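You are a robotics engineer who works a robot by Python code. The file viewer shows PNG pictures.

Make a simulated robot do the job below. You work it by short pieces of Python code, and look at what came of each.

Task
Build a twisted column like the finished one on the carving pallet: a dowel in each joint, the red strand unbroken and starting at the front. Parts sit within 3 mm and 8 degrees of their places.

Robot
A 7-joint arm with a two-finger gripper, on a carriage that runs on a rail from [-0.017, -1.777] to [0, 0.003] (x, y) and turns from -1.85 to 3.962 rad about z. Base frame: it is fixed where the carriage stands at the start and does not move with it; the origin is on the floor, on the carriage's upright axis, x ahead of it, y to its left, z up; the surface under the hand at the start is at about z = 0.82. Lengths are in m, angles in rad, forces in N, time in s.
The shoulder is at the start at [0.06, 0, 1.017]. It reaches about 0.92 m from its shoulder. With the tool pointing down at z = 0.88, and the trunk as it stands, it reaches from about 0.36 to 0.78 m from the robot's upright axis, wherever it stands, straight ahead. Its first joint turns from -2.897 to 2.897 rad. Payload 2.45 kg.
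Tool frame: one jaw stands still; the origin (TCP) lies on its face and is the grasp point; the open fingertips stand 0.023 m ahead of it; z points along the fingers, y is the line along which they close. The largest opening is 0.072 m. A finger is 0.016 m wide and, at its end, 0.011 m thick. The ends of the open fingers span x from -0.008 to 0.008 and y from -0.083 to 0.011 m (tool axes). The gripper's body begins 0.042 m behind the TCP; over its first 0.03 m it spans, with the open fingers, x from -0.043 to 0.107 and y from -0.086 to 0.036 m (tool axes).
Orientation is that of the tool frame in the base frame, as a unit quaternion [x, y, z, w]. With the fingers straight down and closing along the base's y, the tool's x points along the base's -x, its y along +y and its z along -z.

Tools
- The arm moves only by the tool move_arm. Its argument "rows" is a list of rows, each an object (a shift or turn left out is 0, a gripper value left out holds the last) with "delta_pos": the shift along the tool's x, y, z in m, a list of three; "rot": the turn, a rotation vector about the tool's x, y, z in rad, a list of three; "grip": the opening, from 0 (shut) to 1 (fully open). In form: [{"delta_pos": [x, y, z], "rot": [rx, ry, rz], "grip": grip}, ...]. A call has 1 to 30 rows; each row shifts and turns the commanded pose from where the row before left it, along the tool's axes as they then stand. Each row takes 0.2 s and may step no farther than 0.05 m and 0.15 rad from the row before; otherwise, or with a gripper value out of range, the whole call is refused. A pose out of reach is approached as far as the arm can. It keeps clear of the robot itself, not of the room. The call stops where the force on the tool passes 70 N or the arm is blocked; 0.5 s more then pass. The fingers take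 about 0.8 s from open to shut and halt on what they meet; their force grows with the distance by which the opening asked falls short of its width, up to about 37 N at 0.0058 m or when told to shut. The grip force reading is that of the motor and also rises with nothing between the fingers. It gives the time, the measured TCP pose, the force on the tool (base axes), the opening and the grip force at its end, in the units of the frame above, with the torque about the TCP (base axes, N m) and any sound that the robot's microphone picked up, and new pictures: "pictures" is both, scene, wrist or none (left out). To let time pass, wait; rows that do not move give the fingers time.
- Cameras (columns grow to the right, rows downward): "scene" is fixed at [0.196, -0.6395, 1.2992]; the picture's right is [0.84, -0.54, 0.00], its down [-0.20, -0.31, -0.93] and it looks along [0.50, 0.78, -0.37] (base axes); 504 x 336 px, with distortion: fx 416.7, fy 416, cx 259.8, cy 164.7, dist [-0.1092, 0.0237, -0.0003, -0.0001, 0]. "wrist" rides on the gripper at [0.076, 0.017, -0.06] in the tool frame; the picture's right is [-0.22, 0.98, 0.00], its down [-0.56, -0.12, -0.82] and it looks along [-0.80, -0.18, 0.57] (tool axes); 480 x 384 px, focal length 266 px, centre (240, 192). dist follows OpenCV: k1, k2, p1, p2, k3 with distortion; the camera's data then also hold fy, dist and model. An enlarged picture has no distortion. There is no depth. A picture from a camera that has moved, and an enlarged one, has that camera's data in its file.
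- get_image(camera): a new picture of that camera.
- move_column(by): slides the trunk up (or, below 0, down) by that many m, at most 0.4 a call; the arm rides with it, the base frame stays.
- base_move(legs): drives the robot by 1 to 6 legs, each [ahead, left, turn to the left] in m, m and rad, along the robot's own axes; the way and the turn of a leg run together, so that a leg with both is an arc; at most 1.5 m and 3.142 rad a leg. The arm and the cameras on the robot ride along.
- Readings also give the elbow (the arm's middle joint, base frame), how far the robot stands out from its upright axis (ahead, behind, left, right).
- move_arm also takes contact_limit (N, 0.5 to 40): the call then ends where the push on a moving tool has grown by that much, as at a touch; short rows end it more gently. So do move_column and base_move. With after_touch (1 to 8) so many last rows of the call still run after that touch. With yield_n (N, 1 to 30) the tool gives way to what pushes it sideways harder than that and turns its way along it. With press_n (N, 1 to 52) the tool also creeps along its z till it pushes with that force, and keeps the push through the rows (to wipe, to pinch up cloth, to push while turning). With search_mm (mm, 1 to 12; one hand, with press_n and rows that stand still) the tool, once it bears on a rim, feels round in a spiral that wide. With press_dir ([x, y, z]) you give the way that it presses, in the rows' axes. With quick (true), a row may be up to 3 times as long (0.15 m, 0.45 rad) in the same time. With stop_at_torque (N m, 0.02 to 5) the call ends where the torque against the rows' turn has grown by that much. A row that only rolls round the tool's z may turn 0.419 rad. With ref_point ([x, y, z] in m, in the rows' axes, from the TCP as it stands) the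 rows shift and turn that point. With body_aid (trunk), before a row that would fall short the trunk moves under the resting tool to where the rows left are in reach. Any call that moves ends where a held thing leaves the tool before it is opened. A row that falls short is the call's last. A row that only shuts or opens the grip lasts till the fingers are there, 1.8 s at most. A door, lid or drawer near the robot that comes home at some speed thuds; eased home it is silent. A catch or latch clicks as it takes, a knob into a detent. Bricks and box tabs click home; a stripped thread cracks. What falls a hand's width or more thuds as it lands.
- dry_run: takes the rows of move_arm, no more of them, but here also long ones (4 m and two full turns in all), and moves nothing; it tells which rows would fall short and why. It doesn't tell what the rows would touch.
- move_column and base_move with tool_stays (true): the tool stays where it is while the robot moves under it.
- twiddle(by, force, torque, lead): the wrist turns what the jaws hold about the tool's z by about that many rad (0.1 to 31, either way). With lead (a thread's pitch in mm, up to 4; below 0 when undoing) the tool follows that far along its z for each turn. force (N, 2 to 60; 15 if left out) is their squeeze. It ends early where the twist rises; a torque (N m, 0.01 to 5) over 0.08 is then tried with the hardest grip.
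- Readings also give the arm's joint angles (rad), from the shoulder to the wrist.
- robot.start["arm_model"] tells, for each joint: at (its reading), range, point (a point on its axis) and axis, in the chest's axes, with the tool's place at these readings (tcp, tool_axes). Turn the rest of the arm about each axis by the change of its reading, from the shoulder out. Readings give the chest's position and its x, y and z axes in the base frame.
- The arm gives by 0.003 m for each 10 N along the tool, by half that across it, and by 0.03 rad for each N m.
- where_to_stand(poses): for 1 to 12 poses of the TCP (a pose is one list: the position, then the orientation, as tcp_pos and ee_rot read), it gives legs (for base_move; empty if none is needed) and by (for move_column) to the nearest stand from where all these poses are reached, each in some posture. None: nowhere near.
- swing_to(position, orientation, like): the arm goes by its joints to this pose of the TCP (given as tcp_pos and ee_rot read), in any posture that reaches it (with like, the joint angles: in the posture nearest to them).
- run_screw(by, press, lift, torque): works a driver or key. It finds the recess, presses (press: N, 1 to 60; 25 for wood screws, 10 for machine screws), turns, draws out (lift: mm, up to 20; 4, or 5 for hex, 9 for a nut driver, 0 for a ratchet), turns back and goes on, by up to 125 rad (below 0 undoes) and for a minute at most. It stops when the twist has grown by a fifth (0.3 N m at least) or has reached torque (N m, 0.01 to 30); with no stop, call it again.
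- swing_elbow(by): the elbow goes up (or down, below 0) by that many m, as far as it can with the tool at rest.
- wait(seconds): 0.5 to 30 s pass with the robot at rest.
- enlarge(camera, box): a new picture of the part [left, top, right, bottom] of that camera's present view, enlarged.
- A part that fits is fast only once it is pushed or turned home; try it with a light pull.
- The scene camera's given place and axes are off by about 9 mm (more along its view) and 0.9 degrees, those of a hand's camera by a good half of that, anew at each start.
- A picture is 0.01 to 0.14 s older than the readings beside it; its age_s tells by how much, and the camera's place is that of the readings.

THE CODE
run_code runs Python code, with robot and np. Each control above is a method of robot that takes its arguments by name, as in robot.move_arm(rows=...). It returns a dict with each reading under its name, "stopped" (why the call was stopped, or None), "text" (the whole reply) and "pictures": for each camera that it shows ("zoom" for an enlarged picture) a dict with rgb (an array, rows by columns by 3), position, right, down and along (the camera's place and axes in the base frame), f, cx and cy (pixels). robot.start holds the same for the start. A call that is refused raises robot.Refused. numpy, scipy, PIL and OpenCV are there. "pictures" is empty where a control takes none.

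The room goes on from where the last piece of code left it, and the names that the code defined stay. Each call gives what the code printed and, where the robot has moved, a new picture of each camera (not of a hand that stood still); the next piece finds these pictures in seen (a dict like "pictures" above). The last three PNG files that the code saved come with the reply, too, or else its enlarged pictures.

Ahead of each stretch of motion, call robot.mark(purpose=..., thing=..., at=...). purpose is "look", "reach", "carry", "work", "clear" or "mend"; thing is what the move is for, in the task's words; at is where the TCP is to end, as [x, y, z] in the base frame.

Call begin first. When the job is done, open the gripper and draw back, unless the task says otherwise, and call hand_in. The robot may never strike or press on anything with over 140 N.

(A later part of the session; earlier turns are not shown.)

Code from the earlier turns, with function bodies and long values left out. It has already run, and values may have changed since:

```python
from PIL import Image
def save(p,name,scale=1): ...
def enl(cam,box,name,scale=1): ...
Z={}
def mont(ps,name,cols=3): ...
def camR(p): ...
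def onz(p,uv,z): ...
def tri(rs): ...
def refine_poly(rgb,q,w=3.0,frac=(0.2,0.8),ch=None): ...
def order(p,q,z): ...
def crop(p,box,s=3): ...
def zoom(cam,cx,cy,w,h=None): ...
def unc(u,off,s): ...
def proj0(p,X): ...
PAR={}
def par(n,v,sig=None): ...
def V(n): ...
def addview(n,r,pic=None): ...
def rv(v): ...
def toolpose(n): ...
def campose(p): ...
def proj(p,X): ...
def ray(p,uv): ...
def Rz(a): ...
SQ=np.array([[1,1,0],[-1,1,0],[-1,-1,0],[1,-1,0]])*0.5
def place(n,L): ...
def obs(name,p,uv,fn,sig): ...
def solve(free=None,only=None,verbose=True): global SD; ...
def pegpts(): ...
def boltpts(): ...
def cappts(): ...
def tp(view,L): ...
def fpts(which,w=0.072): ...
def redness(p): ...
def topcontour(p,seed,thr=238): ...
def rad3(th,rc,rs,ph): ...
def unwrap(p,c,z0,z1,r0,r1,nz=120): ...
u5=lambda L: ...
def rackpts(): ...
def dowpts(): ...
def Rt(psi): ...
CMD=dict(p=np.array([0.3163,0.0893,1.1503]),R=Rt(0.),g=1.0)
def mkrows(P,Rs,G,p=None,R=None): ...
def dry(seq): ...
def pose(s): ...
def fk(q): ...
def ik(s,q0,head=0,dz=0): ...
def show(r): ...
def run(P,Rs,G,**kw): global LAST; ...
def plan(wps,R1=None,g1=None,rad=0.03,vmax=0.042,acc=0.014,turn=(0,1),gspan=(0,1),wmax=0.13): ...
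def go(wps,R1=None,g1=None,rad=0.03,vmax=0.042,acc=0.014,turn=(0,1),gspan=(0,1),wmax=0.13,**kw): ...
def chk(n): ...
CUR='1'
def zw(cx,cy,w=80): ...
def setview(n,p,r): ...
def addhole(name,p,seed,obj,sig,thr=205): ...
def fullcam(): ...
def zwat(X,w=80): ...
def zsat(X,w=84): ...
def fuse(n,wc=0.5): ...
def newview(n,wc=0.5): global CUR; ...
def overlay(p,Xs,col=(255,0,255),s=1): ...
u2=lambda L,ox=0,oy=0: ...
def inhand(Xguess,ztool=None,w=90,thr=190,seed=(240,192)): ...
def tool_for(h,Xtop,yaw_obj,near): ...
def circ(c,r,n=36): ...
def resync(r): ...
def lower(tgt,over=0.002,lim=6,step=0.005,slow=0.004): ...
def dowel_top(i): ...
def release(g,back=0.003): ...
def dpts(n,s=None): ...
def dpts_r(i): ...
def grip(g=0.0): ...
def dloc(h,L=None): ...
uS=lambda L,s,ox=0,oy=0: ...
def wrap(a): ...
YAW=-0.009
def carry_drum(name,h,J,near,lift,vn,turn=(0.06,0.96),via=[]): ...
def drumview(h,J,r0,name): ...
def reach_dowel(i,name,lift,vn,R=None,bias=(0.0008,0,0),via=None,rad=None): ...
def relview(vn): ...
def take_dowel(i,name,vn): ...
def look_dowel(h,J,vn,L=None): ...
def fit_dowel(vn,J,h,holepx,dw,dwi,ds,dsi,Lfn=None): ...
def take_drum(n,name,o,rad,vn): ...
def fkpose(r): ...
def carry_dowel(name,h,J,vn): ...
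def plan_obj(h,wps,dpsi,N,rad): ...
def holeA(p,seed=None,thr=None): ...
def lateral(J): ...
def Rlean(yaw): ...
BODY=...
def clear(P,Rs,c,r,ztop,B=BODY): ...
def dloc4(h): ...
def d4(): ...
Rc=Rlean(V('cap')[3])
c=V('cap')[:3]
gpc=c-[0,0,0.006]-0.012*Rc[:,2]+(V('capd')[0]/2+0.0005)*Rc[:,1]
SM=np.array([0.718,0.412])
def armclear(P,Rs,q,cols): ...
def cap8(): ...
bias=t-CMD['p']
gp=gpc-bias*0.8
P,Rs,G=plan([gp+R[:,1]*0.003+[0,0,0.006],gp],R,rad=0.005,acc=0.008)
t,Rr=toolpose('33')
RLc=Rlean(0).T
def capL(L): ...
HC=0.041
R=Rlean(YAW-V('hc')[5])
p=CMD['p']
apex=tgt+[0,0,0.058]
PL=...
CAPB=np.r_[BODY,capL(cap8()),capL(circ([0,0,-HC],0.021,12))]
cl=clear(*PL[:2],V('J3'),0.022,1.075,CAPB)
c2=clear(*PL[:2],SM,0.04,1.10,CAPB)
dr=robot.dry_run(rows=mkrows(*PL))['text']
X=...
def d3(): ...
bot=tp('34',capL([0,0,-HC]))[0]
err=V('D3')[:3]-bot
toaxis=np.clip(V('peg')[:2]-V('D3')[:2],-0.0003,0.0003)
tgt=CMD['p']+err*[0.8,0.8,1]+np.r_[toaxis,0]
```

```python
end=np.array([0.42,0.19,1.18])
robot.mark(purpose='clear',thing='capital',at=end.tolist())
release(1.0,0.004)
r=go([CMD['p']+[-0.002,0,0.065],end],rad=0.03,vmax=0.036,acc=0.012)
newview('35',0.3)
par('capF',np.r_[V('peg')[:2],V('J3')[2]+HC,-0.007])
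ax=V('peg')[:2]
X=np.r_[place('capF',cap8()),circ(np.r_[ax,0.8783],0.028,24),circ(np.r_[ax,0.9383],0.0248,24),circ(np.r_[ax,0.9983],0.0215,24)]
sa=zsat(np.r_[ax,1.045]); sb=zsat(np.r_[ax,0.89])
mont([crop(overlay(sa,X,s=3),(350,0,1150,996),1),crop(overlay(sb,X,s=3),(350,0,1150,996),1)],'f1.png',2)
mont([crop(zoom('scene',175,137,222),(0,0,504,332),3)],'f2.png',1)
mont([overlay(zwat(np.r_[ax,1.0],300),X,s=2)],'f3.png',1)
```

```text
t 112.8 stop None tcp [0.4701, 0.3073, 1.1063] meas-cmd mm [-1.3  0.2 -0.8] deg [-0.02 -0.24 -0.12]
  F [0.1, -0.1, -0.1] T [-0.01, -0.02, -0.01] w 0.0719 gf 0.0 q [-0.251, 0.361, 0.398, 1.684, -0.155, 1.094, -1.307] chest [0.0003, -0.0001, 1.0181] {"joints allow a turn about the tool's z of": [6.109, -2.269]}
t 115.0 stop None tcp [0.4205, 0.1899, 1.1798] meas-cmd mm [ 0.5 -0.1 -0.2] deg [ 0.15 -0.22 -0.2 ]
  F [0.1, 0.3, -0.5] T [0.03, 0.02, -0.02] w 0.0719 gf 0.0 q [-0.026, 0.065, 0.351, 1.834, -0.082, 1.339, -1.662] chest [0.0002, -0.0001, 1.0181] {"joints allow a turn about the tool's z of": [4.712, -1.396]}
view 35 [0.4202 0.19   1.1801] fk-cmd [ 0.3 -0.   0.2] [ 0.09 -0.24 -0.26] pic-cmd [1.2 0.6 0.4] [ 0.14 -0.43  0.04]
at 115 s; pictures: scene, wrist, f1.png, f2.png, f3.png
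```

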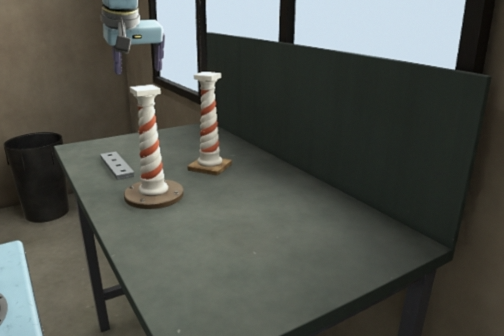

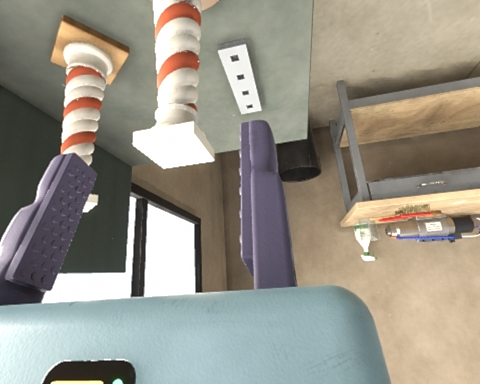

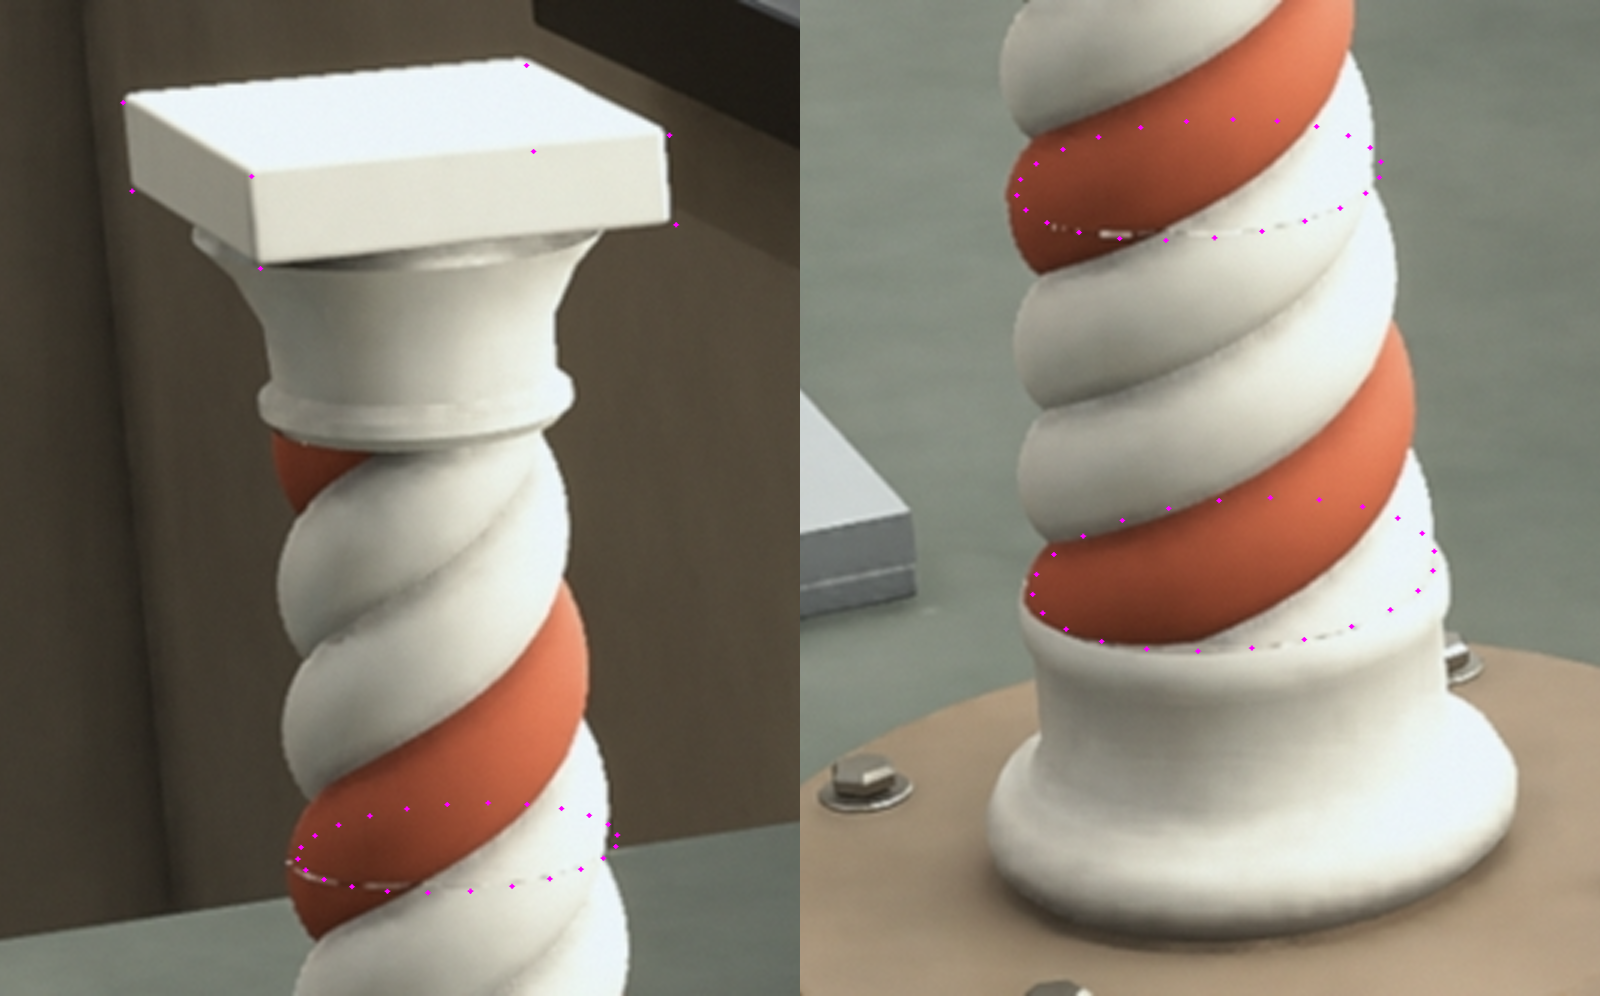

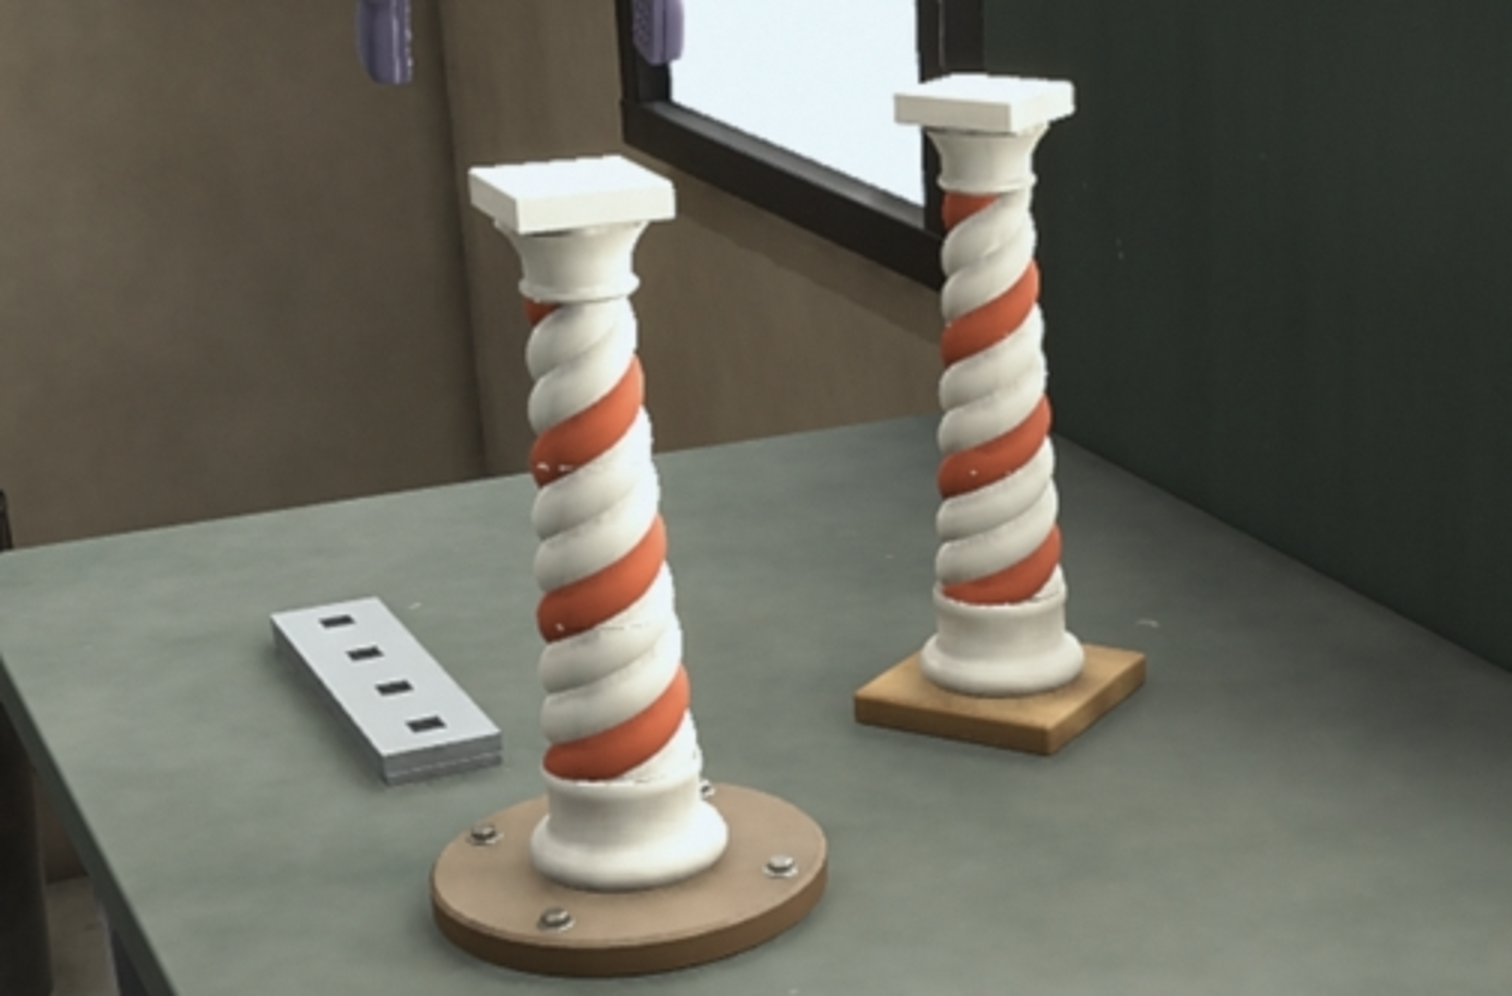

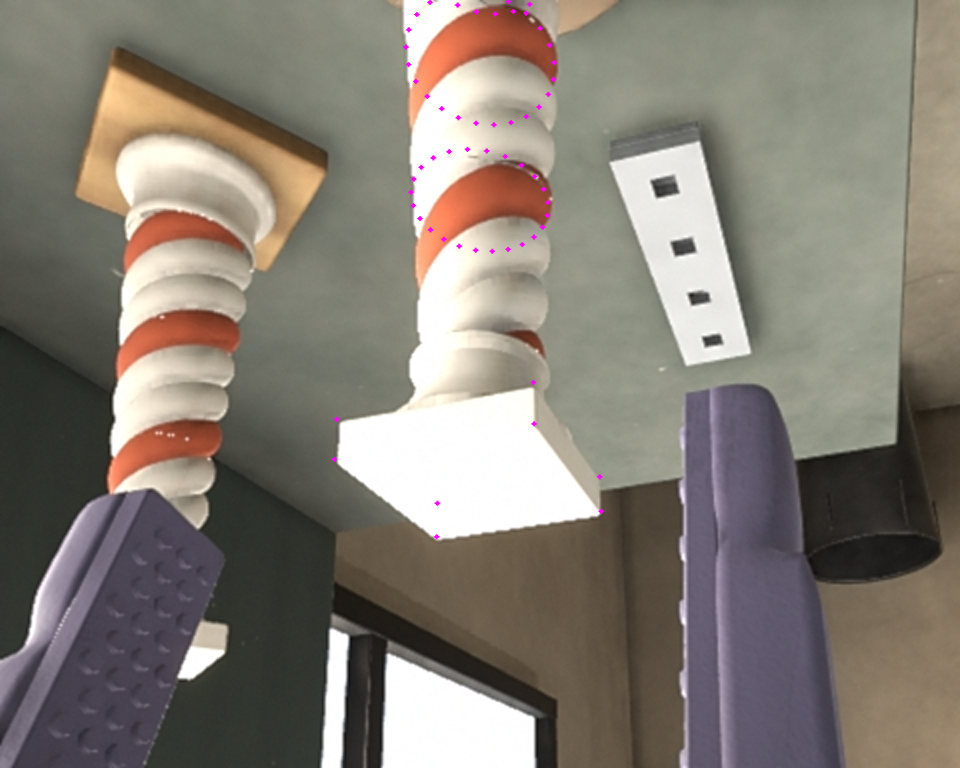

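Request:
hand_in()

```text
Handed in.
```

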